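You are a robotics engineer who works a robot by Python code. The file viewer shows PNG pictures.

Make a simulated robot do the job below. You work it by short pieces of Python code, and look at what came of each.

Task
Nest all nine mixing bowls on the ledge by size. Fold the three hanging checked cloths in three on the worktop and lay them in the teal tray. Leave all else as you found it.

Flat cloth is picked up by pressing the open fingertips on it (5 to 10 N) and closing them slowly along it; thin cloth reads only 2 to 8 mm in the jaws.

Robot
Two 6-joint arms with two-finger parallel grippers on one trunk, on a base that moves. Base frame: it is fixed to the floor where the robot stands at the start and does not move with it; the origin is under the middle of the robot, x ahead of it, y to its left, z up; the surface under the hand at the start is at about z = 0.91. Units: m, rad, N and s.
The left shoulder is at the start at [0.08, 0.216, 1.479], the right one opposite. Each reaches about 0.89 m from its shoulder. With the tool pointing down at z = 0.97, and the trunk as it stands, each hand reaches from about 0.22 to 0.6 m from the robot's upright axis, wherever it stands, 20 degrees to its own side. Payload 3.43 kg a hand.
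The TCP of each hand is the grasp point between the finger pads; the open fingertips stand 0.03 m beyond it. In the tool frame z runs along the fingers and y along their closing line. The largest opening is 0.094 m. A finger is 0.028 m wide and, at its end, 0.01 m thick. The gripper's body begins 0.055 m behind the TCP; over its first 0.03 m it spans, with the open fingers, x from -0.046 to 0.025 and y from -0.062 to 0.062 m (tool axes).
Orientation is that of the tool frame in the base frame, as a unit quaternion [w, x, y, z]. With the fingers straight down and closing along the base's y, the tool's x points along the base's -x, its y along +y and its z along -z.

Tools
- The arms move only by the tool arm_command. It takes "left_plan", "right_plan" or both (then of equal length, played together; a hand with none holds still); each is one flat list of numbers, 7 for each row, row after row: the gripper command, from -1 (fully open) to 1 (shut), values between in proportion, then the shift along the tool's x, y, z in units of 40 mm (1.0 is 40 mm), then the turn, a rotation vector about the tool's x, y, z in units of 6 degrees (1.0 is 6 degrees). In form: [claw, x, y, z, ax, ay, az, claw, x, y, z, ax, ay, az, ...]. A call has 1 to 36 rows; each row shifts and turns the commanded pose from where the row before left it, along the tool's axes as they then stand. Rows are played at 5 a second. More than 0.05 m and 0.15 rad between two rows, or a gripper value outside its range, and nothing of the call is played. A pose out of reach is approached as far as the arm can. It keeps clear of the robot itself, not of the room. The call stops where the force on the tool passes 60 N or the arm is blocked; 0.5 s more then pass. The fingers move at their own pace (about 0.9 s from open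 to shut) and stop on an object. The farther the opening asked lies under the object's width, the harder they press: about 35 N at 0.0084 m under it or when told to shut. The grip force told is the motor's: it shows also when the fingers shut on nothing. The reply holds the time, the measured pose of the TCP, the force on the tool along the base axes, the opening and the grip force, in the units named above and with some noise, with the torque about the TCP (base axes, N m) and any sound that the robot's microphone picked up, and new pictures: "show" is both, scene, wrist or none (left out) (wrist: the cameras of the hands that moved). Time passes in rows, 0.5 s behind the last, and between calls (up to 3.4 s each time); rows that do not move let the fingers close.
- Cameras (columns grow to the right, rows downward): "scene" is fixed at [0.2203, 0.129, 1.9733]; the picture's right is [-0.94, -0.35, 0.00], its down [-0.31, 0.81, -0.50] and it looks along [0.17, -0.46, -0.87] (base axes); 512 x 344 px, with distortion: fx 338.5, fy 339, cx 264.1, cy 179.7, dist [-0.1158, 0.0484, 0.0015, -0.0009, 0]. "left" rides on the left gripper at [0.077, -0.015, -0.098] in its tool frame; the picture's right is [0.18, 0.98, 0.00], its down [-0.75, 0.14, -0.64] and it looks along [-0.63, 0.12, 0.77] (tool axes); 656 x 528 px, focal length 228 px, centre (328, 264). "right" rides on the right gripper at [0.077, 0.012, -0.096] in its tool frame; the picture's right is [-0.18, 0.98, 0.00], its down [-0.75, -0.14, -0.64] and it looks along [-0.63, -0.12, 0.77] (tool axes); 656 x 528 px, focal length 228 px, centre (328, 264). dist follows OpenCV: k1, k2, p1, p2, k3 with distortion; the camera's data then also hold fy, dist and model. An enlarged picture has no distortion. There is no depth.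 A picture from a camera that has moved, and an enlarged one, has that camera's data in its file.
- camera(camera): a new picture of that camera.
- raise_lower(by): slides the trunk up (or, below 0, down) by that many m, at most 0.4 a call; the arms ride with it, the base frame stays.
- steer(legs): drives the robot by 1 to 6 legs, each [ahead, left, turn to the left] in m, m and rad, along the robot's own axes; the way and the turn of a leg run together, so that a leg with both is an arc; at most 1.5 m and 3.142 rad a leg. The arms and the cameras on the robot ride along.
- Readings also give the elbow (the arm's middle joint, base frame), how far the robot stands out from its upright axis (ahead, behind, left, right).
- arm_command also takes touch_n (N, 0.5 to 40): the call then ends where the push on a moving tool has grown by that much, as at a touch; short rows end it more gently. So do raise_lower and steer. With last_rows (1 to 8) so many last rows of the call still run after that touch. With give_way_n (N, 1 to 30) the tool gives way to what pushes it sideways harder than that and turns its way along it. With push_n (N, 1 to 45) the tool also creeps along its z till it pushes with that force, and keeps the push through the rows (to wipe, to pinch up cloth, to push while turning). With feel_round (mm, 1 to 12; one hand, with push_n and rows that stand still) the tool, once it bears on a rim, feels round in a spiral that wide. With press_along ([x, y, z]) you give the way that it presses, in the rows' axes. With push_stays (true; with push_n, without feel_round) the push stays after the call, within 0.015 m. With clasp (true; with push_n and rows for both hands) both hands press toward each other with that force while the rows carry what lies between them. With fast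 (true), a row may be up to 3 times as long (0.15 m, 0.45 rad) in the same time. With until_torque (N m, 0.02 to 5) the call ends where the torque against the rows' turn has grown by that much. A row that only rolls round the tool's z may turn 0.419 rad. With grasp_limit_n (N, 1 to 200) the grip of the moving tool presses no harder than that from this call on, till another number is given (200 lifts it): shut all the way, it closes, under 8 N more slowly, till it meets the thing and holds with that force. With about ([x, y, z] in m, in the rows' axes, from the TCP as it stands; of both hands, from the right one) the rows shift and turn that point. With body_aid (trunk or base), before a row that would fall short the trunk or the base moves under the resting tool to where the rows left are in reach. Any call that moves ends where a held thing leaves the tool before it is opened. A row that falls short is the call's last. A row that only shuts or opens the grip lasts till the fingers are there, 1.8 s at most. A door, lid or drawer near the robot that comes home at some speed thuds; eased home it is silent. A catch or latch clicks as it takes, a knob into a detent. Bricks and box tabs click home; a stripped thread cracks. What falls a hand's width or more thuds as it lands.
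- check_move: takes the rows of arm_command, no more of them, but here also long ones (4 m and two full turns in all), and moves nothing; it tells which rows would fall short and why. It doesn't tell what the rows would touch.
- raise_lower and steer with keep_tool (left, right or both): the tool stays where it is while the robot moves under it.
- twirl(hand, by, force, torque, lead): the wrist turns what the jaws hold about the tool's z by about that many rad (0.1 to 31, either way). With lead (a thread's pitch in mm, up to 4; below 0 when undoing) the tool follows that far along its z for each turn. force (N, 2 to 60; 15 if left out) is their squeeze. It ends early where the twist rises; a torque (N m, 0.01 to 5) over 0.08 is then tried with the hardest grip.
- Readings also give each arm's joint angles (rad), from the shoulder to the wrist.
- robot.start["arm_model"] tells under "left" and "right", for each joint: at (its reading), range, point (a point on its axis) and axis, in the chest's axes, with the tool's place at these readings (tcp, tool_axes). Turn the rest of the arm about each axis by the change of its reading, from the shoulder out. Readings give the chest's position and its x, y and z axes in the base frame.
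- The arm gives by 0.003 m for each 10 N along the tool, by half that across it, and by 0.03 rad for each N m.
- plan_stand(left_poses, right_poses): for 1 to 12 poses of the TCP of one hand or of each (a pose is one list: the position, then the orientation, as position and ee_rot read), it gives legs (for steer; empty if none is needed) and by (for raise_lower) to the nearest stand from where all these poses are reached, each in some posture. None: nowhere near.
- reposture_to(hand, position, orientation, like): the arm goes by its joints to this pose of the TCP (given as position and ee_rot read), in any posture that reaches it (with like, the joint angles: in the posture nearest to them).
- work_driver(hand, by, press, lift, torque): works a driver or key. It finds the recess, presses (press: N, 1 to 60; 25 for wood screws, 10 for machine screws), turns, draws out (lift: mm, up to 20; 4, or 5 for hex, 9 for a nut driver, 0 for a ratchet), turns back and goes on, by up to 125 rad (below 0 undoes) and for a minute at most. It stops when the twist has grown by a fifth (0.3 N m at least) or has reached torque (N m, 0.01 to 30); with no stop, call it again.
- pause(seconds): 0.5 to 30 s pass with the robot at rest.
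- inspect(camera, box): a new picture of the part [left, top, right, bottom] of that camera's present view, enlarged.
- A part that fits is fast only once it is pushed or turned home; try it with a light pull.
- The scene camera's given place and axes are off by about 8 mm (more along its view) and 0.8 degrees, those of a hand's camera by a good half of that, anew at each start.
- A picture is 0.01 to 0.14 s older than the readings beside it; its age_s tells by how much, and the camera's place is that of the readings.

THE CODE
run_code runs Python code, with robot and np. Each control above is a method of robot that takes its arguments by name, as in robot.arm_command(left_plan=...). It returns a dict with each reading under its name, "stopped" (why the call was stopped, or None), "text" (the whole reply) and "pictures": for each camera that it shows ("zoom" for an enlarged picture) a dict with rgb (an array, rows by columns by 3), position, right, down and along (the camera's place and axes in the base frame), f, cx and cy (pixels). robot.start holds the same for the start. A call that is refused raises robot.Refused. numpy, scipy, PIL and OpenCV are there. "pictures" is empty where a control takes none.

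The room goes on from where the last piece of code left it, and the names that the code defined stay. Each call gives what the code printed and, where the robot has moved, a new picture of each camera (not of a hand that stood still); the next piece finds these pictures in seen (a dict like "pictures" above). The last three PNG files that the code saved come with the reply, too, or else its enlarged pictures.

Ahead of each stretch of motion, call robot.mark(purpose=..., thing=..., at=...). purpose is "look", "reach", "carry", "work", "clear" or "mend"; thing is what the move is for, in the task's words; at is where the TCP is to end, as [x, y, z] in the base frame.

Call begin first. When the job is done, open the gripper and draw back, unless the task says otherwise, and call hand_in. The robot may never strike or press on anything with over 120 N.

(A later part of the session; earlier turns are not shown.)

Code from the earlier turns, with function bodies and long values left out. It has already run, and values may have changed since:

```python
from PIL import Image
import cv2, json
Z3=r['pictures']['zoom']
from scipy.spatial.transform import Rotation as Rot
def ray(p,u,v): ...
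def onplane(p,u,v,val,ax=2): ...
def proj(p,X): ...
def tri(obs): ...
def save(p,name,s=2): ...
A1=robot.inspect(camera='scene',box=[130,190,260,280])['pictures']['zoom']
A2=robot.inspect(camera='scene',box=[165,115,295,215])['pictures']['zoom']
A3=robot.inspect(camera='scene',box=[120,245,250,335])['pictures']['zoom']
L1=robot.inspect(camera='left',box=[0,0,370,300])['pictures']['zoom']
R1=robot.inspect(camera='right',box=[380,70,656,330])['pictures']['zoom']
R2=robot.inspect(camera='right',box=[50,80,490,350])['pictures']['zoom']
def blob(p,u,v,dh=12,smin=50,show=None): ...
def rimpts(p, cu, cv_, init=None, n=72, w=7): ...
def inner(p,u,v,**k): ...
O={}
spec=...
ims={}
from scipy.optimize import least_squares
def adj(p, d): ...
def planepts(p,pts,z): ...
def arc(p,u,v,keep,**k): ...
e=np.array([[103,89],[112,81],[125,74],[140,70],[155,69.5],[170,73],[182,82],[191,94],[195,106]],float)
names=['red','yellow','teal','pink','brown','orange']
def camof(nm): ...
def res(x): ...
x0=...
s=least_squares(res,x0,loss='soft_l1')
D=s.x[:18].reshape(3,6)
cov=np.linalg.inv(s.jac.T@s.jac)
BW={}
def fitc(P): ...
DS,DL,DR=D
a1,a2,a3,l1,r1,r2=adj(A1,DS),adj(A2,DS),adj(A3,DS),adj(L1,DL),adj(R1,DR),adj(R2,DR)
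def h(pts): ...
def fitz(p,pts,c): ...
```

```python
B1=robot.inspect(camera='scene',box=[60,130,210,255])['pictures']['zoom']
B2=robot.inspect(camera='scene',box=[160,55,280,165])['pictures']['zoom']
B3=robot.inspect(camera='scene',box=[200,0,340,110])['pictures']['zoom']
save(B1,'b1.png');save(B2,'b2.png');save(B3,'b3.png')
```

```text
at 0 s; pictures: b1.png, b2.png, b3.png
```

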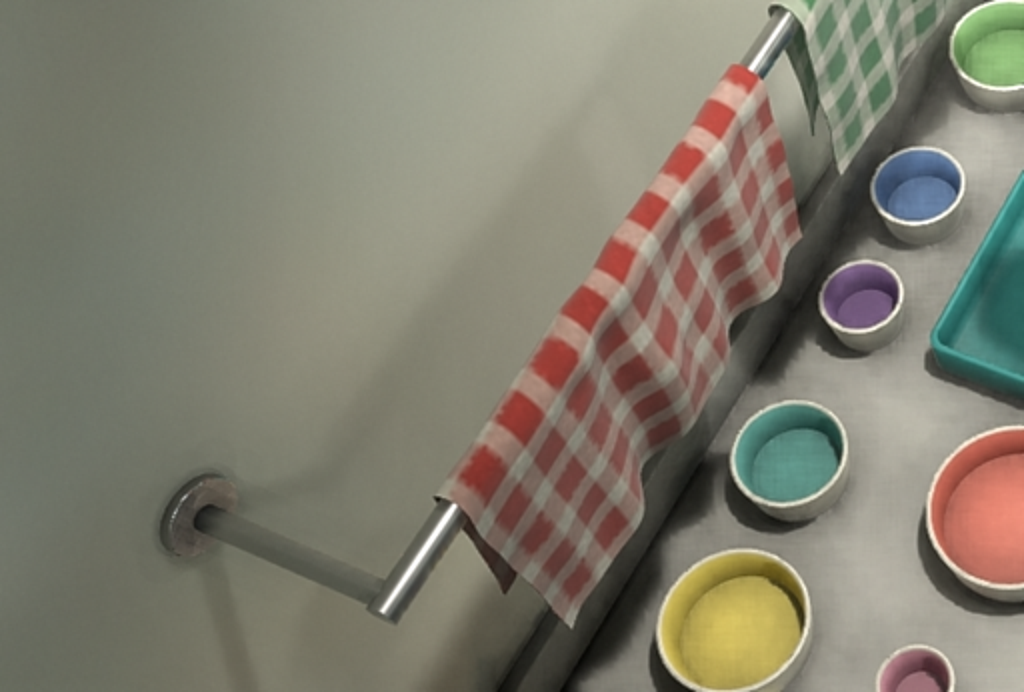

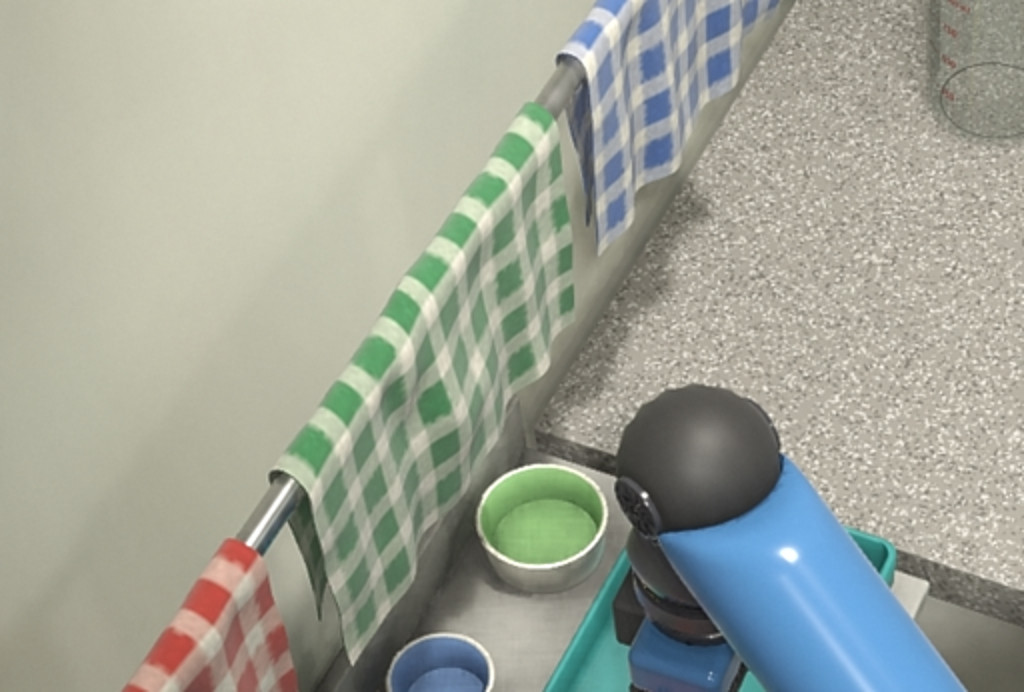

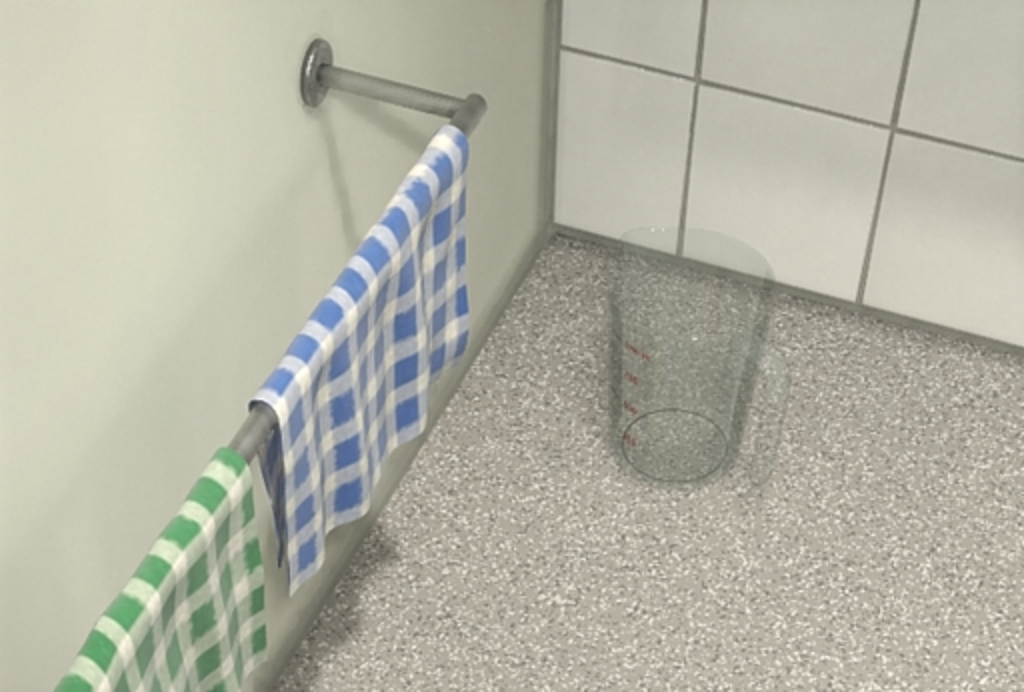

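```python
b1,b2,b3=adj(B1,DS),adj(B2,DS),adj(B3,DS); z3=adj(Z3,DS)
print('worktop front edge: scene vs right cam')
for z in (0.90,0.91,0.92,0.93):
    print(z,[onplane(a2,*h(q),z)[:2] for q in([470,55],[870,190],[1024,238])],[onplane(r2,*h(q),z)[:2] for q in([0,265],[115,415])])
zw=0.91
print('wall junction',[onplane(b3,*h(q),zw) for q in([556,235],[420,445],[280,690])], onplane(b2,*h([535,430]),zw),[onplane(r2,*h(q),zw) for q in([0,915],[300,897])])
print('back wall',[onplane(b3,*h(q),zw) for q in([556,235],[1020,352])])
print('jug',onplane(b3,*h([675,446]),zw+.003),onplane(b3,*h([727,446]),zw+.003))
print('sink',[onplane(z3,*q,zw) for q in([275,116],[236,236],[285,250])])
```

```text
worktop front edge: scene vs right cam
0.9 [array([ 0.6979, -0.6738]), array([ 0.4391, -0.6592]), array([ 0.3454, -0.6566])] [array([ 0.3902, -0.6622]), array([ 0.4341, -0.6664])]
0.91 [array([ 0.6935, -0.6664]), array([ 0.4371, -0.6519]), array([ 0.3443, -0.6493])] [array([ 0.3904, -0.6515]), array([ 0.4325, -0.6555])]
0.92 [array([ 0.6891, -0.6589]), array([ 0.4351, -0.6447]), array([ 0.3431, -0.6421])] [array([ 0.3907, -0.6408]), array([ 0.4308, -0.6446])]
0.93 [array([ 0.6847, -0.6515]), array([ 0.4331, -0.6374]), array([ 0.342 , -0.6348])] [array([ 0.3909, -0.6301]), array([ 0.4292, -0.6337])]
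wall junction [array([ 0.6675, -1.2807,  0.91  ]), array([ 0.6846, -1.0068,  0.91  ]), array([ 0.6892, -0.7404,  0.91  ])] [ 0.696  -0.6648  0.91  ] [array([ 0.6822, -0.9852,  0.91  ]), array([ 0.6976, -0.7903,  0.91  ])]
back wall [array([ 0.6675, -1.2807,  0.91  ]), array([ 0.2741, -1.2667,  0.91  ])]
jug [ 0.4993 -1.0683  0.913 ] [ 0.4618 -1.0817  0.913 ]
sink [array([ 0.1414, -1.2183,  0.91  ]), array([ 0.1581, -0.724 ,  0.91  ]), array([ 0.0292, -0.7228,  0.91  ])]
at 0 s; pictures: none, as the robot has not moved
```

```python
def onpl(p,u,v,P0,n):
    d=ray(p,u,v);o=p['position'];return o+d*((P0-o)@n)/(d@n)
th=-0.042
ex=np.array([np.cos(th),np.sin(th),0]);ey=np.array([-np.sin(th),np.cos(th),0]);ez=np.array([0,0,1.])
for xw in(0.695,0.70,0.71):
    W0=np.array([xw,-0.665,0.91])
    m1=onpl(b1,*h([200,515]),W0,ex);m2=onpl(b3,*h([318,72]),W0,ex)
    print(xw,m1,m2)
    zr=(m1[2]+m2[2])/2
    e1=onplane(b1,*h([388,598]),zr);e2=onplane(b3,*h([470,113]),zr);print('  rail',e1,e2)
    for nm,p,qs in[('red',b1,[[452,508],[742,72]]),('green',b2,[[287,482],[542,110]]),('blue',b3,[[265,412],[455,132]])]:
        print('  ',nm,[onplane(p,*h(q),zr) for q in qs])
    for nm,p,qs in[('red',b1,[[572,625],[800,235],[505,593]]),('green',b2,[[353,665],[575,318],[320,620]]),('blue',b3,[[292,595],[468,350],[281,568]])]:
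        print('  low',nm,[onpl(p,*h(q),e1-ex*(0.008 if i<2 else -0.008),ex) for i,q in enumerate(qs)])
```

```text
0.695 [ 0.7227 -0.0049  1.2895] [ 0.6862 -0.8755  1.2879]
  rail [ 0.6297 -0.0005  1.2887] [ 0.5901 -0.8673  1.2887]
   red [array([ 0.6268, -0.0432,  1.2887]), array([ 0.6192, -0.2848,  1.2887])]
   green [array([ 0.6159, -0.3225,  1.2887]), array([ 0.6045, -0.5677,  1.2887])]
   blue [array([ 0.6026, -0.6011,  1.2887]), array([ 0.5921, -0.848 ,  1.2887])]
  low red [array([ 0.6199, -0.044 ,  1.1517]), array([ 0.6103, -0.2722,  1.1655]), array([ 0.6361, -0.0382,  1.1945])]
  low green [array([ 0.6084, -0.3169,  1.1611]), array([ 0.5981, -0.5613,  1.1552]), array([ 0.6242, -0.323 ,  1.1824])]
  low blue [array([ 0.5967, -0.5963,  1.1692]), array([ 0.586 , -0.8495,  1.1429]), array([ 0.6118, -0.6161,  1.166 ])]
0.7 [ 0.7277 -0.0062  1.2827] [ 0.6907 -0.8854  1.2811]
  rail [ 0.6337 -0.0018  1.2819] [ 0.5938 -0.8771  1.2819]
   red [array([ 0.6308, -0.0449,  1.2819]), array([ 0.6231, -0.2889,  1.2819])]
   green [array([ 0.6198, -0.3269,  1.2819]), array([ 0.6083, -0.5746,  1.2819])]
   blue [array([ 0.6063, -0.6083,  1.2819]), array([ 0.5957, -0.8577,  1.2819])]
  low red [array([ 0.6239, -0.0457,  1.1434]), array([ 0.6142, -0.2762,  1.1574]), array([ 0.6401, -0.0398,  1.1869])]
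  low green [array([ 0.6123, -0.3214,  1.1529]), array([ 0.6019, -0.5682,  1.1469]), array([ 0.6281, -0.3273,  1.1747])]
  low blue [array([ 0.6004, -0.6036,  1.161 ]), array([ 0.5897, -0.8593,  1.1345]), array([ 0.6156, -0.6233,  1.1582])]
0.71 [ 0.7376 -0.0088  1.269 ] [ 0.6999 -0.9052  1.2675]
  rail [ 0.6418 -0.0043  1.2682] [ 0.601  -0.8967  1.2682]
   red [array([ 0.6388, -0.0482,  1.2682]), array([ 0.631 , -0.297 ,  1.2682])]
   green [array([ 0.6275, -0.3358,  1.2682]), array([ 0.6158, -0.5883,  1.2682])]
   blue [array([ 0.6138, -0.6227,  1.2682]), array([ 0.603 , -0.8769,  1.2682])]
  low red [array([ 0.6319, -0.0492,  1.1267]), array([ 0.622 , -0.2843,  1.141 ]), array([ 0.6482, -0.0429,  1.1717])]
  low green [array([ 0.6201, -0.3303,  1.1364]), array([ 0.6095, -0.5821,  1.1303]), array([ 0.6359, -0.3361,  1.1593])]
  low blue [array([ 0.608 , -0.6182,  1.1447]), array([ 0.597 , -0.879 ,  1.1176]), array([ 0.6232, -0.6377,  1.1424])]
at 0 s; pictures: none, as the robot has not moved
```

```python
def Rq(q): return Rot.from_quat([q[1],q[2],q[3],q[0]]).as_matrix()
ST=dict(robot.start)
def pose(hand,s=None):
    s=s or ST
    return np.array(s[hand+'_position'],float),Rq(s[hand+'_ee_rot'])
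FL=robot.inspect(camera='left',box=[170,185,490,350])['pictures']['zoom']
FR=robot.inspect(camera='right',box=[190,180,510,345])['pictures']['zoom']
for hand,p,d in(('left',FL,DL),('right',FR,DR)):
    P,Rm=pose(hand)
    im=cv2.resize((255*(p['rgb']/255.)**0.6).astype(np.uint8),None,fx=2,fy=2,interpolation=cv2.INTER_CUBIC)
    for pp,col in((p,(255,0,0)),(adj(p,d),(0,255,0))):
        for x in(-.014,.014):
            for y in(-.047,.047):
                for z in(0.03,0.0):
                    u,v=proj(pp,P+Rm@[x,y,z])[0];cv2.circle(im,(int(u*2+1),int(v*2+1)),3,col,-1)
    Image.fromarray(im).save('f_%s.png'%hand)
print('ball radius',45/A2['f']*((np.array([0.4722,-0.428,1.24])-A2['position'])@A2['along']), proj(a2,[0.4722,-0.428,1.24])*2,proj(A2,[0.4722,-0.428,1.24])*2)
```

```text
ball radius 0.03656051660612351 [[646.5325  91.1453]] [[651.5095  40.2075]]
at 0 s; pictures: f_left.png, f_right.png
```

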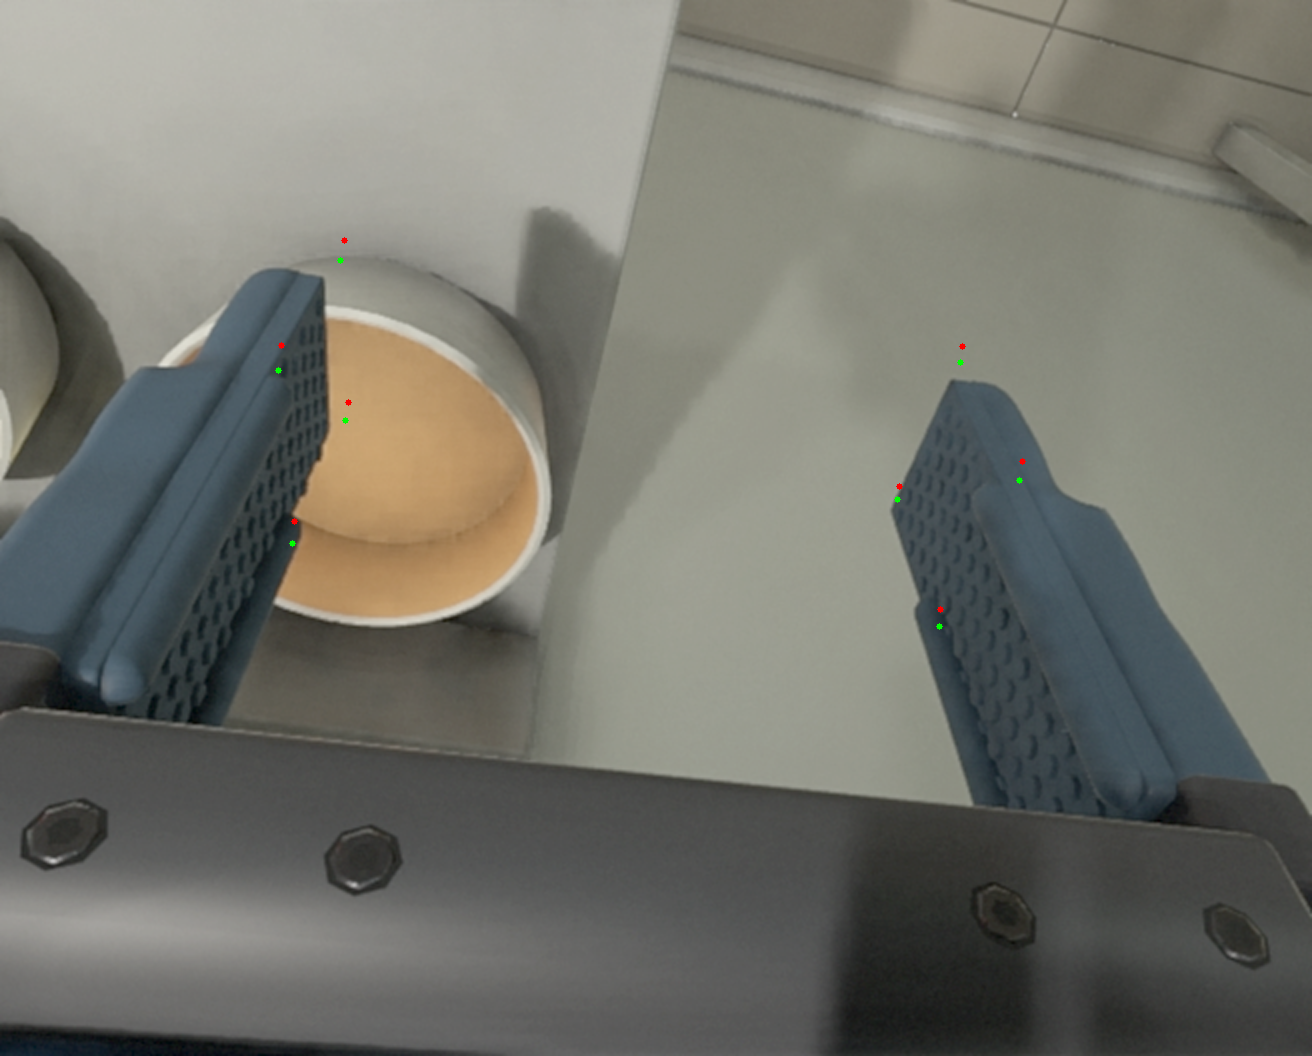

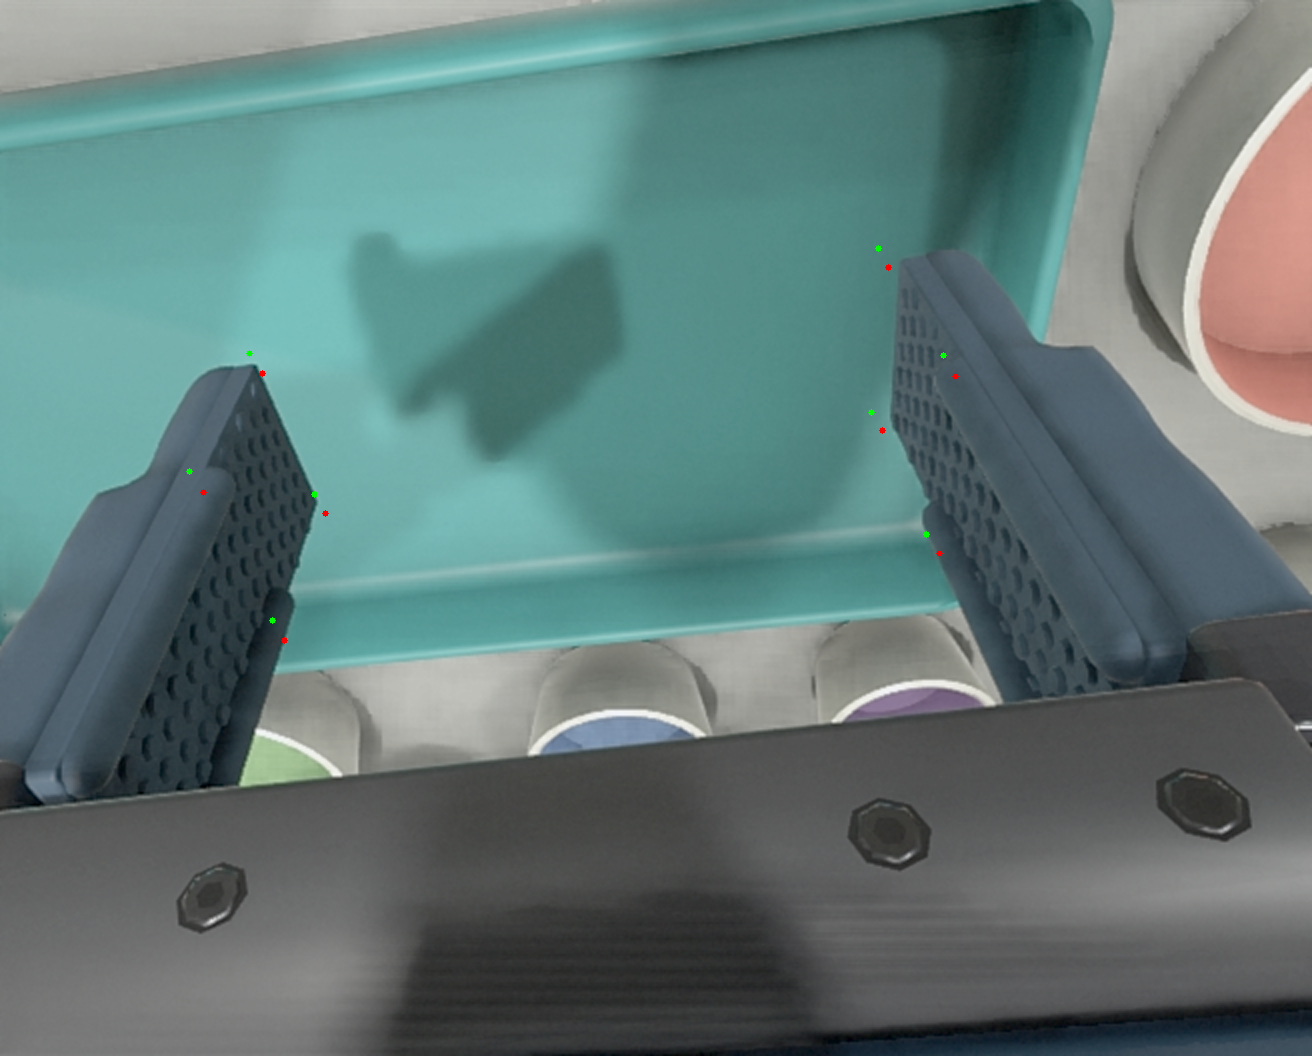

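```python
GF=[]  # (cam index, picture, hand pose, landmark key, sign x, sign y, uv)
for key,sx,sy,q in[('tip',1,-1,(324,277)),('tip',-1,-1,(329,432)),('tip',1,1,(953,381)),('tip',-1,1,(892,510)),('so',1,-1,(65,833)),('si',1,-1,(363,859)),('si',1,1,(1003,913)),('so',1,1,(1236,935))]:
    GF.append((1,FL,pose('left'),key,sx,sy,h(q)))
for key,sx,sy,q in[('tip',1,-1,(255,366)),('tip',-1,-1,(317,503)),('tip',1,1,(902,261)),('tip',-1,1,(891,424)),('si',1,-1,(212,897)),('si',1,1,(889,833)),('so',1,1,(1203,804))]:
    GF.append((2,FR,pose('right'),key,sx,sy,h(q)))
GF.append((2,R2,pose('right'),'so',1,-1,h((390,954))))
BALL=[(A2,np.array([0.4722,-0.428,1.24]),h((648,88)))]
names=['red','orange','yellow','green','teal','blue','purple','pink','brown']
OB={b:[(camof(nm),p,pts,0.3 if (b=='orange' and nm=='A3') else 1.) for nm,p,pts in O[b]] for b in names}
O_l=arc(FL,220,230,lambda c:c[:,0]>170,smin=60,dh=10);OB['orange'].append((1,FL,O_l,1.))
def bundle(verbose=True):
    global D,BW,G
    keys=list(OB.keys())
    def res(x):
        D=x[:18].reshape(3,6);g=x[18:27].reshape(3,3);zr=x[27];B=x[28:].reshape(-1,4);r=[]
        for b,c in zip(keys,B):
            for ci,p,pts,w in OB[b]:
                P,t=planepts(adj(p,D[ci]),pts,c[2])
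                r+=list(w*(np.linalg.norm(P[:,:2]-c[:2],axis=1)-c[3])/t*p['f']/2.0)
            if b in names: r.append((c[2]-zr)/0.0004)
            r.append((c[3]-(0.0517-0.00447*names.index(b.rstrip('0123456789'))))/0.0005)
        for ci,p,(P,Rm),key,sx,sy,uv in GF:
            X=g[['tip','si','so'].index(key)]*[sx,sy,1]
            r+=list((proj(adj(p,D[ci]),P+Rm@X)[0]-uv)/1.2)
        r+=list((g[0]-[0.014,0.047,0.03])/[0.001,0.0005,0.001])
        r+=list((g[1]-[0.025,0.025,-0.07])/[0.002,0.02,0.02]);r+=list((g[2]-[0.025,0.045,-0.07])/[0.002,0.02,0.02])
        for p,X,uv in BALL: r+=list((proj(adj(p,D[0]),X)[0]-uv)/3)
        r+=list(D[0]/np.array([.005,.005,.008,.008,.008,.008]))
        for i in(1,2): r+=list(D[i]/np.array([.003,.003,.004,.005,.005,.005]))
        return np.array(r)
    x0=np.r_[np.ravel(D),0.014,0.047,0.03,0.025,0.025,-0.07,0.025,0.045,-0.07,0.948]
    for b in keys:
        if b in BW: x0=np.r_[x0,BW[b]]
        else:
            ci,p,pts,w=OB[b][0];P,_=planepts(adj(p,D[ci]),pts,0.948);c=fitc(P);x0=np.r_[x0,c[0],c[1],0.948,c[2]]
    s=least_squares(res,x0,loss='soft_l1');sd=np.sqrt(np.diag(np.linalg.inv(s.jac.T@s.jac)))
    D=s.x[:18].reshape(3,6);G=s.x[18:27].reshape(3,3)
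    for i,b in enumerate(keys): BW[b]=s.x[28+4*i:32+4*i]
    if verbose:
        print(D,'\n',G,'rms',np.std(res(s.x)))
        for i,b in enumerate(keys): print(b,BW[b],sd[28+4*i:31+4*i])
bundle()
```

```text
[[-0.0015 -0.0042 -0.0055  0.0157  0.0028  0.0088]
 [ 0.0011 -0.0054  0.0012 -0.0017  0.0062  0.0057]
 [-0.0013 -0.0007  0.003  -0.0114  0.0081 -0.0048]] 
 [[ 0.0135  0.0473  0.0298]
 [ 0.024   0.0214 -0.0626]
 [ 0.0241  0.0389 -0.0627]] rms 0.24706500196377115
red [ 0.5    -0.2481  0.943   0.052 ] [0.001  0.0004 0.0017]
orange [0.6401 0.003  0.9433 0.0475] [0.0012 0.0004 0.0018]
yellow [ 0.6288 -0.1214  0.9433  0.043 ] [0.0011 0.0004 0.0017]
green [ 0.6496 -0.5779  0.9433  0.0386] [0.0016 0.0016 0.0018]
teal [ 0.6483 -0.2321  0.9435  0.0339] [0.0012 0.0006 0.0018]
blue [ 0.6579 -0.4444  0.9433  0.0296] [0.0014 0.0011 0.0018]
purple [ 0.6557 -0.351   0.9433  0.0251] [0.0013 0.0008 0.0018]
pink [ 0.5099 -0.1238  0.9433  0.0205] [0.001  0.0004 0.0018]
brown [0.4984 0.0264 0.9433 0.016 ] [0.001  0.0003 0.0018]
at 0 s; pictures: none, as the robot has not moved
```

```python
from scipy.interpolate import PchipInterpolator
from scipy.spatial.transform import Slerp
CMD={hd:[*pose(hd),0.094] for hd in('left','right')}
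def gcmd(w): return float(np.clip(1-2*w/0.094,-1,1))
def unit(v): v=np.array(v,float);return v/np.linalg.norm(v)
def Rz(a): return Rot.from_rotvec([0,0,np.radians(a)]).as_matrix()
def frame(y,z):
    z=unit(z);y=unit(np.array(y)-z*(z@np.array(y)));return np.stack([np.cross(y,z),y,z],1)
def ori(tilt=0,yaw=0,lean=0):
    # fingers down, tipped forward by tilt about the closing axis; lean: top of the tool toward tool +y
    a,b=np.radians(tilt),np.radians(lean)
    y=np.array([0,np.cos(b),-np.sin(b)]);d=np.array([0,-np.sin(b),-np.cos(b)])
    return Rz(yaw)@frame(y,np.cos(a)*d+np.sin(a)*np.array([1,0,0]))
def path(start,wps,v=0.18,w=0.6,n=None):
    # wps: (p,R,opening[,speed]); returns the poses of the rows, eased at both ends
    P=[np.array(start[0])];Rs=[start[1]];Wd=[start[2]];T=[0]
    for q in wps:
        p=P[-1] if q[0] is None else np.array(q[0],float);Rm=Rs[-1] if q[1] is None else q[1];o=Wd[-1] if q[2] is None else q[2]
        vv=q[3] if len(q)>3 else v
        T.append(T[-1]+max(np.linalg.norm(p-P[-1])/vv,Rot.from_matrix(Rs[-1].T@Rm).magnitude()/w,abs(o-Wd[-1])/0.1,0.02))
        P.append(p);Rs.append(Rm);Wd.append(o)
    T=np.array(T);fp=PchipInterpolator(T,np.array(P));fr=Slerp(T,Rot.from_matrix(np.array(Rs)))
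    N=n or int(np.ceil(T[-1]/0.2+1))
    while True:
        sp=np.ones(N)
        if N>=3: sp[0]=sp[-1]=0.5
        t=np.minimum(np.cumsum(sp)/sp.sum()*T[-1],T[-1])
        out=[[fp(x),fr(x).as_matrix(),float(np.interp(x,T,Wd))] for x in t]
        al=[start]+out
        if all(np.linalg.norm(b[0]-a[0])<0.048 and Rot.from_matrix(a[1].T@b[1]).magnitude()<0.145 for a,b in zip(al,al[1:])): return out
        N+=1
def rows(start,seq):
    out=[];p,Rm=start[0],start[1]
    for q,R2_,o in seq:
        out+=[gcmd(o),*(Rm.T@(q-p)/0.04),*(Rot.from_matrix(Rm.T@R2_).as_rotvec()/np.radians(6))];p,Rm=q,R2_
    return [float(x) for x in out]
def hold(q,n=1,o=None): return [[q[0],q[1],q[2] if o is None else o] for _ in range(n)]
def upd(r):
    global ST
    ST={**ST,**r}
def rep(r,hands):
    for hd in hands:
        p,Rm=pose(hd)
        print(hd,'p',p,'err',(p-CMD[hd][0])*1000,'rot err %.3f'%Rot.from_matrix(Rm.T@CMD[hd][1]).magnitude(),'open',r[hd+'_opening'],'grip',r[hd+'_finger_force'],'F',r[hd+'_ft_force'],'T',r[hd+'_ft_torque'])
    extra=[l for l in r['text'].split('\n') if not any(l.startswith(k) for k in('left_','right_','chest','stands','trunk','robot x','clock'))]
    print('stopped',r['stopped'],extra)
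def cur(hd): return [*pose(hd),CMD[hd][2]]
def play(left=None,right=None,show='none',**kw):
    seqs={k:list(v) for k,v in(('left',left),('right',right)) if v}
    n=max(len(v) for v in seqs.values())
    for k in seqs: seqs[k]+=hold(seqs[k][-1],n-len(seqs[k]))
    nch=int(np.ceil(n/36));sz=int(np.ceil(n/nch))
    for i in range(0,n,sz):
        a={k+'_plan':rows(START(k),v[i:i+sz]) for k,v in seqs.items()}
        if i+sz>=n and show!='none': a['show']=show
        r=robot.arm_command(**a,**kw);upd(r)
        for k,v in seqs.items(): CMD[k]=list(v[i:i+sz][-1])
        if r['stopped']: break
    rep(r,seqs.keys())
    if r['stopped']:
        for k in seqs: CMD[k]=cur(k)
    return r
def START(k): return cur(k)
def chk(**kw):
    a={k+'_plan':rows(cur(k),v) for k,v in kw.items()}
    print(robot.check_move(**a)['text'][:700])
ZR=0.9433
def pinch(c,r,ztop,tilt,depth=0.012,yaw=0):
    Rm=ori(tilt,yaw,8);rim=np.array([c[0],c[1],ztop])+Rz(yaw)@[0,r+0.0015,0]
    return rim-(0.03-depth)*Rm[:,2],Rm
def outer(c,ztop,tilt,yaw=0,depth=0.013,fw=0.005):
    Rm=ori(tilt,yaw);corner=np.array([c[0],c[1],ztop-depth])-Rz(yaw)@[fw,0,0]
    return corner-Rm@[0.0135,0,0.03],Rm
C0=BW['red'][:2]
chk(left=[[*pinch(BW['orange'],BW['orange'][3],ZR,15),0.03],[*pinch(C0,BW['orange'][3],ZR+0.05,15),0.03],[*pinch(C0,BW['orange'][3],ZR+0.015,15),0.03],[*pinch(BW['yellow'],BW['yellow'][3],ZR,20),0.03],[*pinch(C0,BW['yellow'][3],ZR+0.06,20),0.03],[*outer(BW['pink'],ZR,15),0.07],[*outer(C0,ZR+0.11,15),0.07],[*outer(BW['brown'],ZR,15),0.07]])
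chk(right=[[*outer(BW['green'],ZR,30),0.094],[*outer(C0,ZR+0.07,30),0.094],[*outer(C0,ZR+0.03,30),0.094],[*outer(BW['teal'],ZR,25),0.094],[*outer(BW['blue'],ZR,30),0.094],[*outer(BW['purple'],ZR,30),0.094],[*outer(C0,ZR+0.10,30),0.094]])
```

```text
every row is in reach
every row is in reach
at 0 s; pictures: scene
```

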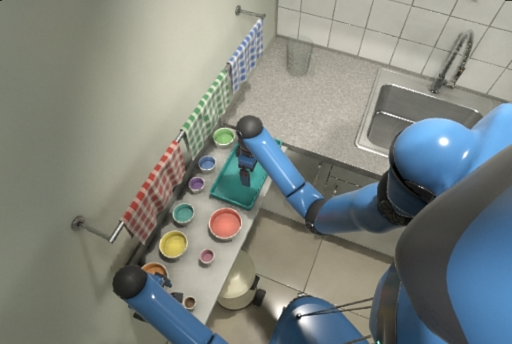

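```python
gp,gR=pinch(BW['orange'],BW['orange'][3],ZR,15)
robot.mark(purpose='reach',thing='orange mixing bowl',at=list(map(float,gp)))
r=play(left=path(cur('left'),[(gp-0.035*gR[:,2],gR,0.032)]))
```

```text
left p [0.6262 0.0591 0.9935] err [-0.1745 -0.0236 -0.4959] rot err 0.002 open 0.0318 grip 0.1 F [-1.1, 2.0, -0.2] T [-0.28, -0.19, -0.06]
stopped None ["left joints allow a turn about the tool's z of: [3.142, -2.618]"]
at 2 s; pictures: scene, left
```

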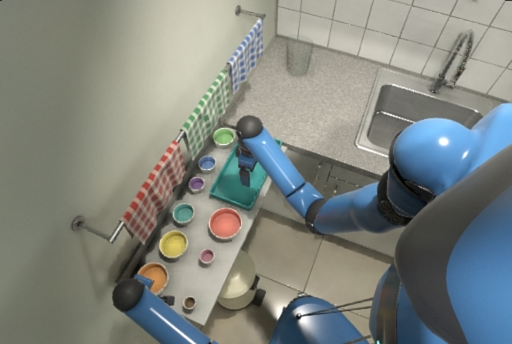

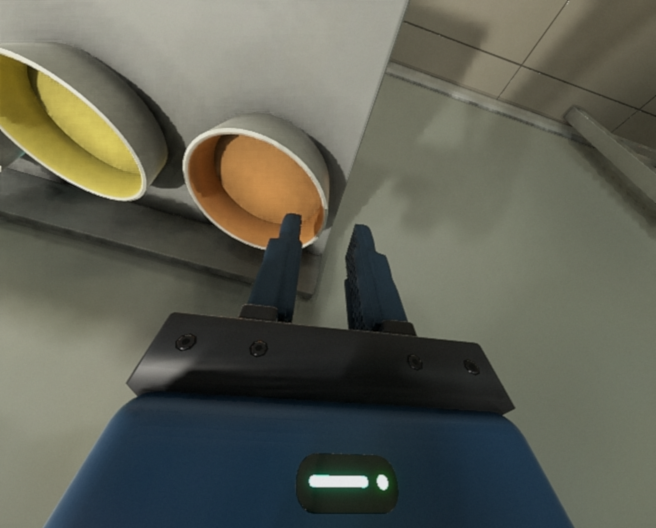

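```python
from scipy.ndimage import map_coordinates
CI={'scene':0,'left':1,'right':2}
def autorim(p,ci,c,w=5,n=90):
    pa=adj(p,D[ci]);t=np.linspace(0,2*np.pi,n,endpoint=False)
    U=np.stack([np.cos(t),np.sin(t),0*t],1)
    if ((c[:3]+U*c[3]-pa['position'])@pa['along']).min()<0.03: return np.zeros((0,2))
    q=proj(pa,c[:3]+U*c[3]);T=np.roll(q,-1,0)-np.roll(q,1,0);N=np.stack([T[:,1],-T[:,0]],1);N/=np.linalg.norm(N,axis=1)[:,None]
    N*=np.sign(((q-q.mean(0))*N).sum(1))[:,None]
    im=p['rgb'].astype(float);g=im.min(2);sat=(im.max(2)-g)/(im.max(2)+1)
    s=np.arange(-w,w+.01,.25);out=[]
    for a,nn in zip(q,N):
        pts=a+s[:,None]*nn
        if pts.min()<3 or pts[:,0].max()>g.shape[1]-4 or pts[:,1].max()>g.shape[0]-4: continue
        val=map_coordinates(g,[pts[:,1],pts[:,0]],order=1);dv=np.gradient(val);i=np.argmax(dv)
        e=pts[i];f=lambda A,k:map_coordinates(A,[[e[1]+k*nn[1]],[e[0]+k*nn[0]]],order=1)[0]
        if dv[i]>4 and 0<i<len(s)-1 and f(sat,-2.5)>0.22 and f(sat,1.2)<0.25 and f(g,1.2)>110 and f(im.max(2),-2.5)>45: out.append(e)
    return np.array(out).reshape(-1,2)
def addobs(p,cam,bl,w=5,draw=None):
    im=cv2.resize(p['rgb'].astype(np.uint8),None,fx=2,fy=2)
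    for b in bl:
        q=autorim(p,CI[cam],BW[b],w)
        if len(q)>15:
            P,_=planepts(adj(p,D[CI[cam]]),q,BW[b][2]);e=np.linalg.norm(P[:,:2]-BW[b][:2],axis=1)-BW[b][3]
            print(b,len(q),'resid mm %.2f'%(1000*np.std(e)),np.array(fitc(P)))
            OB[b].append((CI[cam],p,q,1.))
            for a in q: cv2.circle(im,(int(a[0]*2+1),int(a[1]*2+1)),1,(255,0,255),-1)
    if draw: Image.fromarray(im).save(draw)
addobs(seen['left'],'left',['orange','yellow'],draw='o1.png')
bundle()
```

```text
orange 69 resid mm 0.98 [0.6411 0.0024 0.0478]
yellow 64 resid mm 1.41 [ 0.6299 -0.1228  0.0432]
[[-0.002  -0.0033 -0.007   0.017   0.0044  0.0091]
 [ 0.0013 -0.0051 -0.0014 -0.0022  0.0049  0.0061]
 [-0.0014 -0.0003  0.0004 -0.0117  0.009  -0.0048]] 
 [[ 0.0137  0.0481  0.0297]
 [ 0.0247  0.0216 -0.0644]
 [ 0.0247  0.0394 -0.0645]] rms 0.25747316512437673
red [ 0.4985 -0.248   0.9456  0.0519] [0.0007 0.0004 0.0008]
orange [0.6384 0.0027 0.946  0.0475] [0.0009 0.0003 0.0008]
yellow [ 0.627  -0.1215  0.9461  0.043 ] [0.0007 0.0003 0.0006]
green [ 0.6477 -0.5778  0.9459  0.0386] [0.0012 0.0015 0.0008]
teal [ 0.6465 -0.2321  0.9462  0.0338] [0.0008 0.0006 0.0008]
blue [ 0.656  -0.4443  0.9459  0.0295] [0.001  0.0011 0.0008]
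purple [ 0.6538 -0.351   0.9459  0.0251] [0.001  0.0008 0.0008]
pink [ 0.5083 -0.1238  0.9459  0.0205] [0.0007 0.0004 0.0008]
brown [0.497  0.0262 0.9459 0.016 ] [0.0007 0.0003 0.0008]
at 2 s; pictures: o1.png
```

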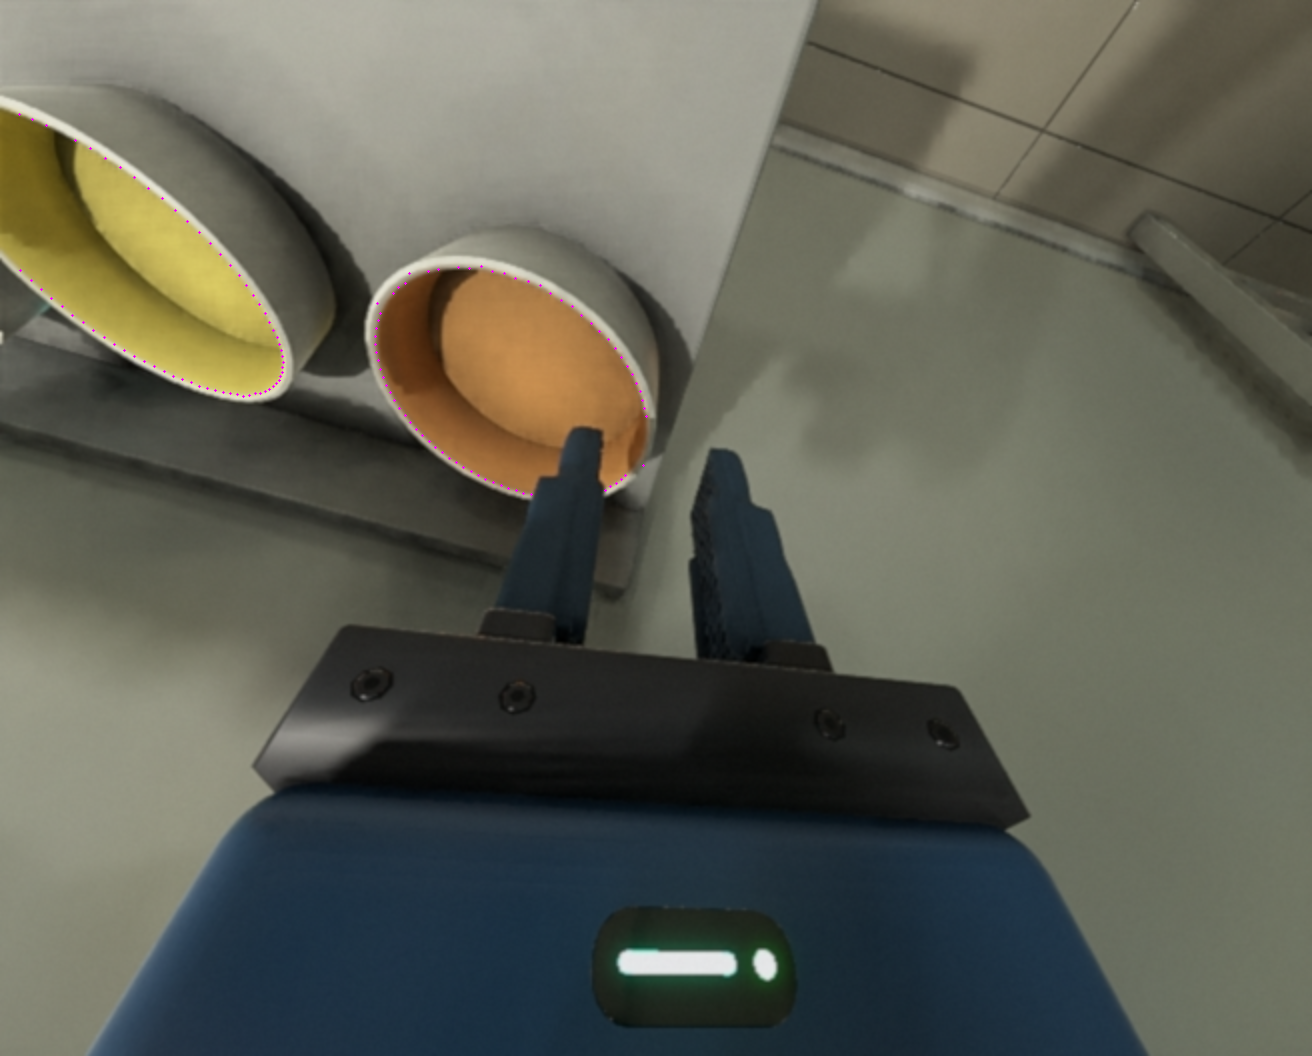

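```python
ZR=0.946
gp,gR=pinch(BW['orange'],BW['orange'][3],ZR,15,depth=0.0125)
robot.mark(purpose='reach',thing='orange mixing bowl',at=list(map(float,gp)))
s=path(cur('left'),[(gp,gR,0.02)],v=0.08)
s+=hold(s[-1],1)+hold(s[-1],2,0.0)
r=play(left=s)
```

```text
left p [0.6345 0.0538 0.9631] err [ 0.6415 -0.1705  0.3608] rot err 0.003 open 0.005 grip 35.6 F [0.7, 2.1, -0.4] T [-0.25, -0.03, -0.12]
stopped None ["left joints allow a turn about the tool's z of: [3.142, -2.618]"]
at 4 s; pictures: scene, left
```

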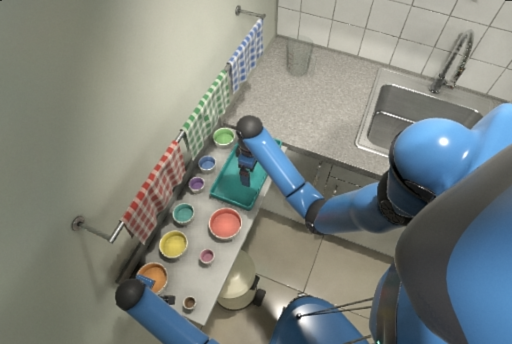

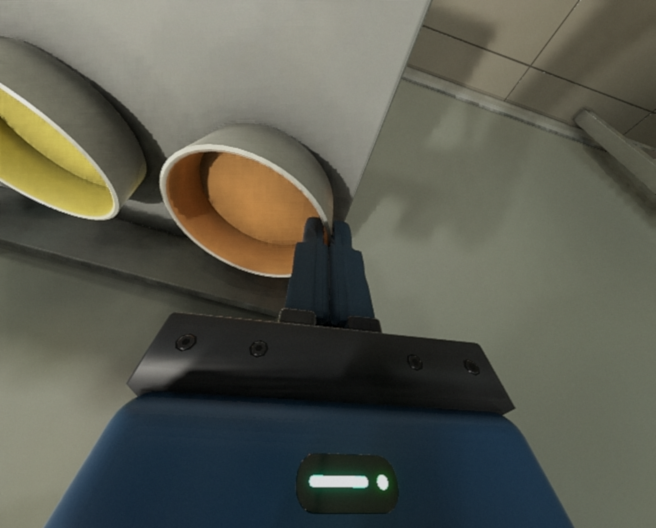

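```python
C0=BW['red'][:2]
tp,tR=pinch(C0,BW['orange'][3],ZR+0.012,15,depth=0.0125)
robot.mark(purpose='carry',thing='orange mixing bowl',at=list(map(float,tp)))
p0=pose('left')[0]
s=path(cur('left'),[(p0+[-0.006,0,0.03],gR,0,0.1),(p0+[-0.05,-0.04,0.058],gR,0),(tp+[0.012,0.03,0.046],gR,0),(tp+[0,0,0.038],gR,0,0.1)])
r=play(left=s)
def fit3(p,ci,c0,r0,n0=(0,0,1),w=10):
    # circle of known radius with free tilt
    pa=adj(p,D[ci]);c=np.array([*c0,r0])
    for it in range(3):
        q=autorim(p,ci,c,w if it==0 else 6)
        Dr=np.array([ray(pa,*a) for a in q])
        def f(x):
            n=unit([x[3],x[4],1]);t=((x[:3]-pa['position'])@n)/(Dr@n)
            return np.r_[(np.linalg.norm(pa['position']+Dr*t[:,None]-x[:3],axis=1)-r0)*1000/0.3,x[3:]/0.2]
        s=least_squares(f,[*c[:3],0,0],loss='cauchy');c[:3]=s.x[:3]
    return s.x[:3],np.degrees(s.x[3:]),len(q),float(np.median(np.abs(f(s.x)))*0.3)
print(fit3(seen['left'] if False else robot.camera(camera='left')['pictures']['left'],1,[*C0,ZR+0.05],BW['orange'][3]),C0)
```

```text
left p [ 0.4931 -0.1967  1.0124] err [-0.8566  0.0174 -0.3392] rot err 0.006 open 0.005 grip 34.8 F [0.8, 2.6, -2.7] T [-0.34, -0.02, -0.08]
stopped None ["left joints allow a turn about the tool's z of: [3.84, -2.094]"]
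(array([ 0.4983, -0.2467,  0.9949]), array([-0.4454, -0.1792]), 65, 0.09643879063936378) [ 0.4985 -0.248 ]
at 7 s; pictures: scene, left
```

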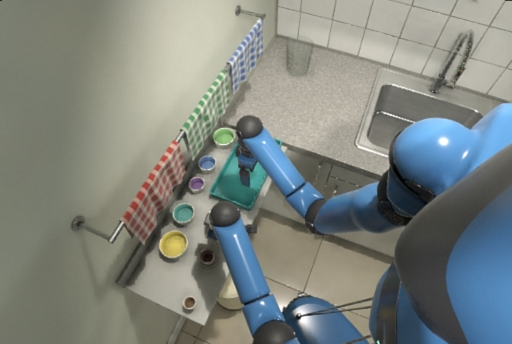

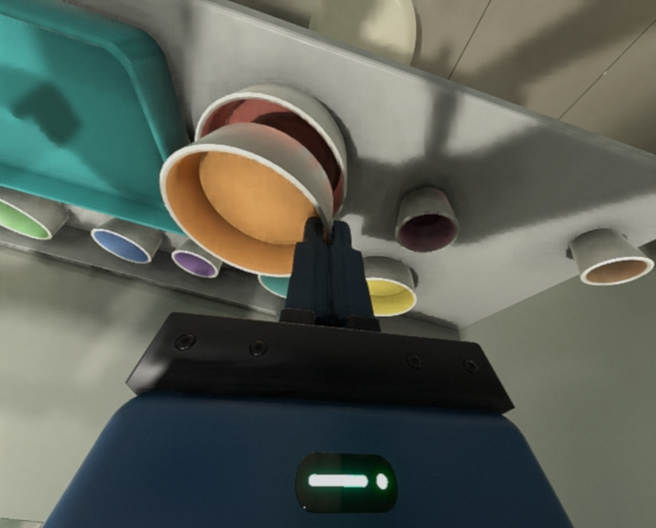

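```python
addobs(seen['left'],'left',['red','green','blue','purple','brown','yellow'],w=4)
bundle()
C0=BW['red'][:2];ZR=BW['red'][2]
p0,R0=pose('left');cb=np.array([0.4983,-0.2467,0.9949])
tp=p0+(np.array([*C0,ZR+0.0185])-cb)
robot.mark(purpose='carry',thing='orange mixing bowl',at=list(map(float,tp)))
s=path(cur('left'),[(p0+np.r_[(tp-p0)[:2],-0.01],gR,0),(tp,gR,0)],v=0.05)
r=play(left=s+hold(s[-1],1))
robot.mark(purpose='clear',thing='orange mixing bowl',at=list(map(float,tp+[0,0,0.03])))
q=CMD['left']
s=hold(q,1,0.009)+hold(q,2,0.014)
s+=path(s[-1],[(tp-0.028*gR[:,2],gR,0.016,0.1)])
r=play(left=s)
gp,gR=pinch(BW['yellow'],BW['yellow'][3],ZR,20,depth=0.012)
robot.mark(purpose='reach',thing='yellow mixing bowl',at=list(map(float,gp)))
r=play(left=path(cur('left'),[(gp-0.03*gR[:,2]+[0,0,0.005],gR,0.028)]))
RC=robot.camera(camera='right')['pictures']['right']
print(fit3(RC,2,[*C0,ZR+0.009],BW['orange'][3]))
```

```text
red 19 resid mm 0.69 [ 0.4974 -0.2497  0.0511]
green 46 resid mm 1.01 [ 0.6496 -0.576   0.0354]
blue 85 resid mm 0.78 [ 0.656  -0.4445  0.0284]
purple 82 resid mm 0.63 [ 0.6539 -0.3513  0.0241]
brown 90 resid mm 0.34 [0.4973 0.0262 0.0158]
yellow 49 resid mm 0.75 [ 0.6258 -0.1208  0.0415]
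[[-0.0021 -0.0017 -0.0086  0.0191  0.004   0.0084]
 [ 0.0013 -0.0056 -0.001  -0.0056  0.0052  0.0051]
 [-0.0014 -0.0007  0.0008 -0.0138  0.0082 -0.004 ]] 
 [[ 0.0137  0.0479  0.0296]
 [ 0.0248  0.0216 -0.0641]
 [ 0.0249  0.0393 -0.0642]] rms 0.30175658158476476
red [ 0.499  -0.2484  0.9454  0.052 ] [0.0006 0.0003 0.0006]
orange [0.6392 0.0027 0.9457 0.0476] [0.0006 0.0003 0.0006]
yellow [ 0.6279 -0.1215  0.9457  0.0431] [0.0006 0.0003 0.0005]
green [ 0.6492 -0.5792  0.9458  0.0384] [0.0011 0.0011 0.0006]
teal [ 0.6476 -0.2324  0.9459  0.0339] [0.0007 0.0005 0.0006]
blue [ 0.6576 -0.4451  0.9458  0.0292] [0.001  0.0007 0.0006]
purple [ 0.6552 -0.3514  0.9459  0.0248] [0.0009 0.0005 0.0006]
pink [ 0.5091 -0.1238  0.9453  0.0205] [0.0006 0.0005 0.0007]
brown [0.4975 0.0263 0.9457 0.0159] [0.0005 0.0002 0.0006]
left p [ 0.4942 -0.1986  0.9815] err [ 0.4069 -0.1751  0.1145] rot err 0.003 open 0.005 grip 35.1 F [-0.6, 0.9, -0.7] T [-0.06, -0.13, 0.02]
stopped None ["left joints allow a turn about the tool's z of: [3.84, -2.094]"]
left p [ 0.4859 -0.1945  1.0076] err [-0.6462  0.1608 -0.5682] rot err 0.009 open 0.0158 grip 0.0 F [-0.4, 2.5, -0.5] T [-0.34, -0.13, -0.1]
stopped None ["left joints allow a turn about the tool's z of: [3.84, -2.094]"]
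left p [ 0.6109 -0.0698  0.9956] err [-0.5778  0.9126  0.5482] rot err 0.003 open 0.0278 grip 0.0 F [1.0, 3.5, 0.5] T [-0.4, 0.03, -0.22]
stopped None ["left joints allow a turn about the tool's z of: [3.491, -2.443]"]
(array([ 0.4983, -0.2471,  0.9533]), array([-0.0793, -0.0452]), 89, 0.11876592307389494)
at 12 s; pictures: scene, left
```

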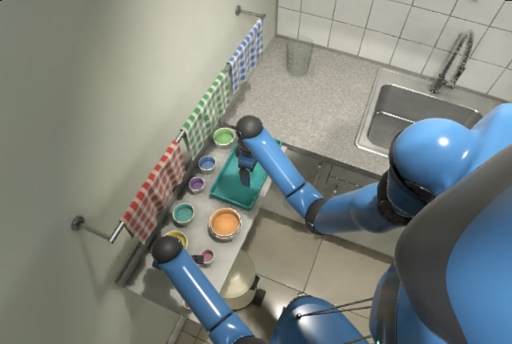

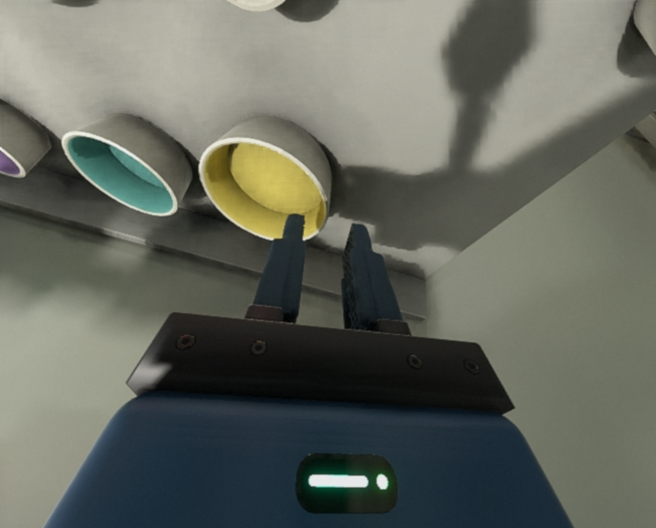

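```python
addobs(seen['left'],'left',['yellow','teal'],w=4);bundle(False);print(BW['yellow'],BW['teal'])
TOP=np.array([0.4986,-0.2476,0.9533])
gp,gR=pinch(BW['yellow'],BW['yellow'][3],BW['yellow'][2],20,depth=0.011)
robot.mark(purpose='reach',thing='yellow mixing bowl',at=list(map(float,gp)))
s=path(cur('left'),[(gp,gR,0.02)],v=0.08)
s+=hold(s[-1],1)+hold(s[-1],2,0.0)
r=play(left=s)
assert 0.002<r['left_opening']<0.009
tp,tR=pinch(TOP,BW['yellow'][3],TOP[2]+0.018,20,depth=0.011)
robot.mark(purpose='carry',thing='yellow mixing bowl',at=list(map(float,tp)))
p0=pose('left')[0]
s=path(cur('left'),[(p0+[-0.010,0,0.03],gR,0,0.1),(p0+[-0.045,-0.03,0.062],gR,0),(tp+[0.015,0.015,0.044],gR,0),(tp+[0,0,0.032],gR,0,0.1)])
r=play(left=s)
fb=fit3(robot.camera(camera='left')['pictures']['left'],1,TOP+[0,0,0.05],BW['yellow'][3]);print(fb)
```

```text
yellow 70 resid mm 0.74 [ 0.6277 -0.121   0.0433]
teal 90 resid mm 0.48 [ 0.6471 -0.232   0.0337]
[ 0.628  -0.1214  0.9455  0.0431] [ 0.6478 -0.2324  0.9453  0.0339]
left p [ 0.6213 -0.0748  0.9629] err [-0.2194 -0.4458 -0.2563] rot err 0.001 open 0.0051 grip 34.5 F [-1.9, 2.6, 0.5] T [-0.27, -0.31, -0.11]
stopped None ["left joints allow a turn about the tool's z of: [3.491, -2.443]"]
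left p [ 0.4931 -0.2011  1.0216] err [ 0.9984 -0.5423  0.6196] rot err 0.004 open 0.0051 grip 35.2 F [-1.5, 2.7, -0.9] T [-0.31, -0.28, -0.2]
stopped None ["left joints allow a turn about the tool's z of: [3.84, -2.094]"]
(array([ 0.5011, -0.247 ,  1.0037]), array([-0.4938,  0.6095]), 62, 0.09577438546076039)
at 16 s; pictures: scene, left
```

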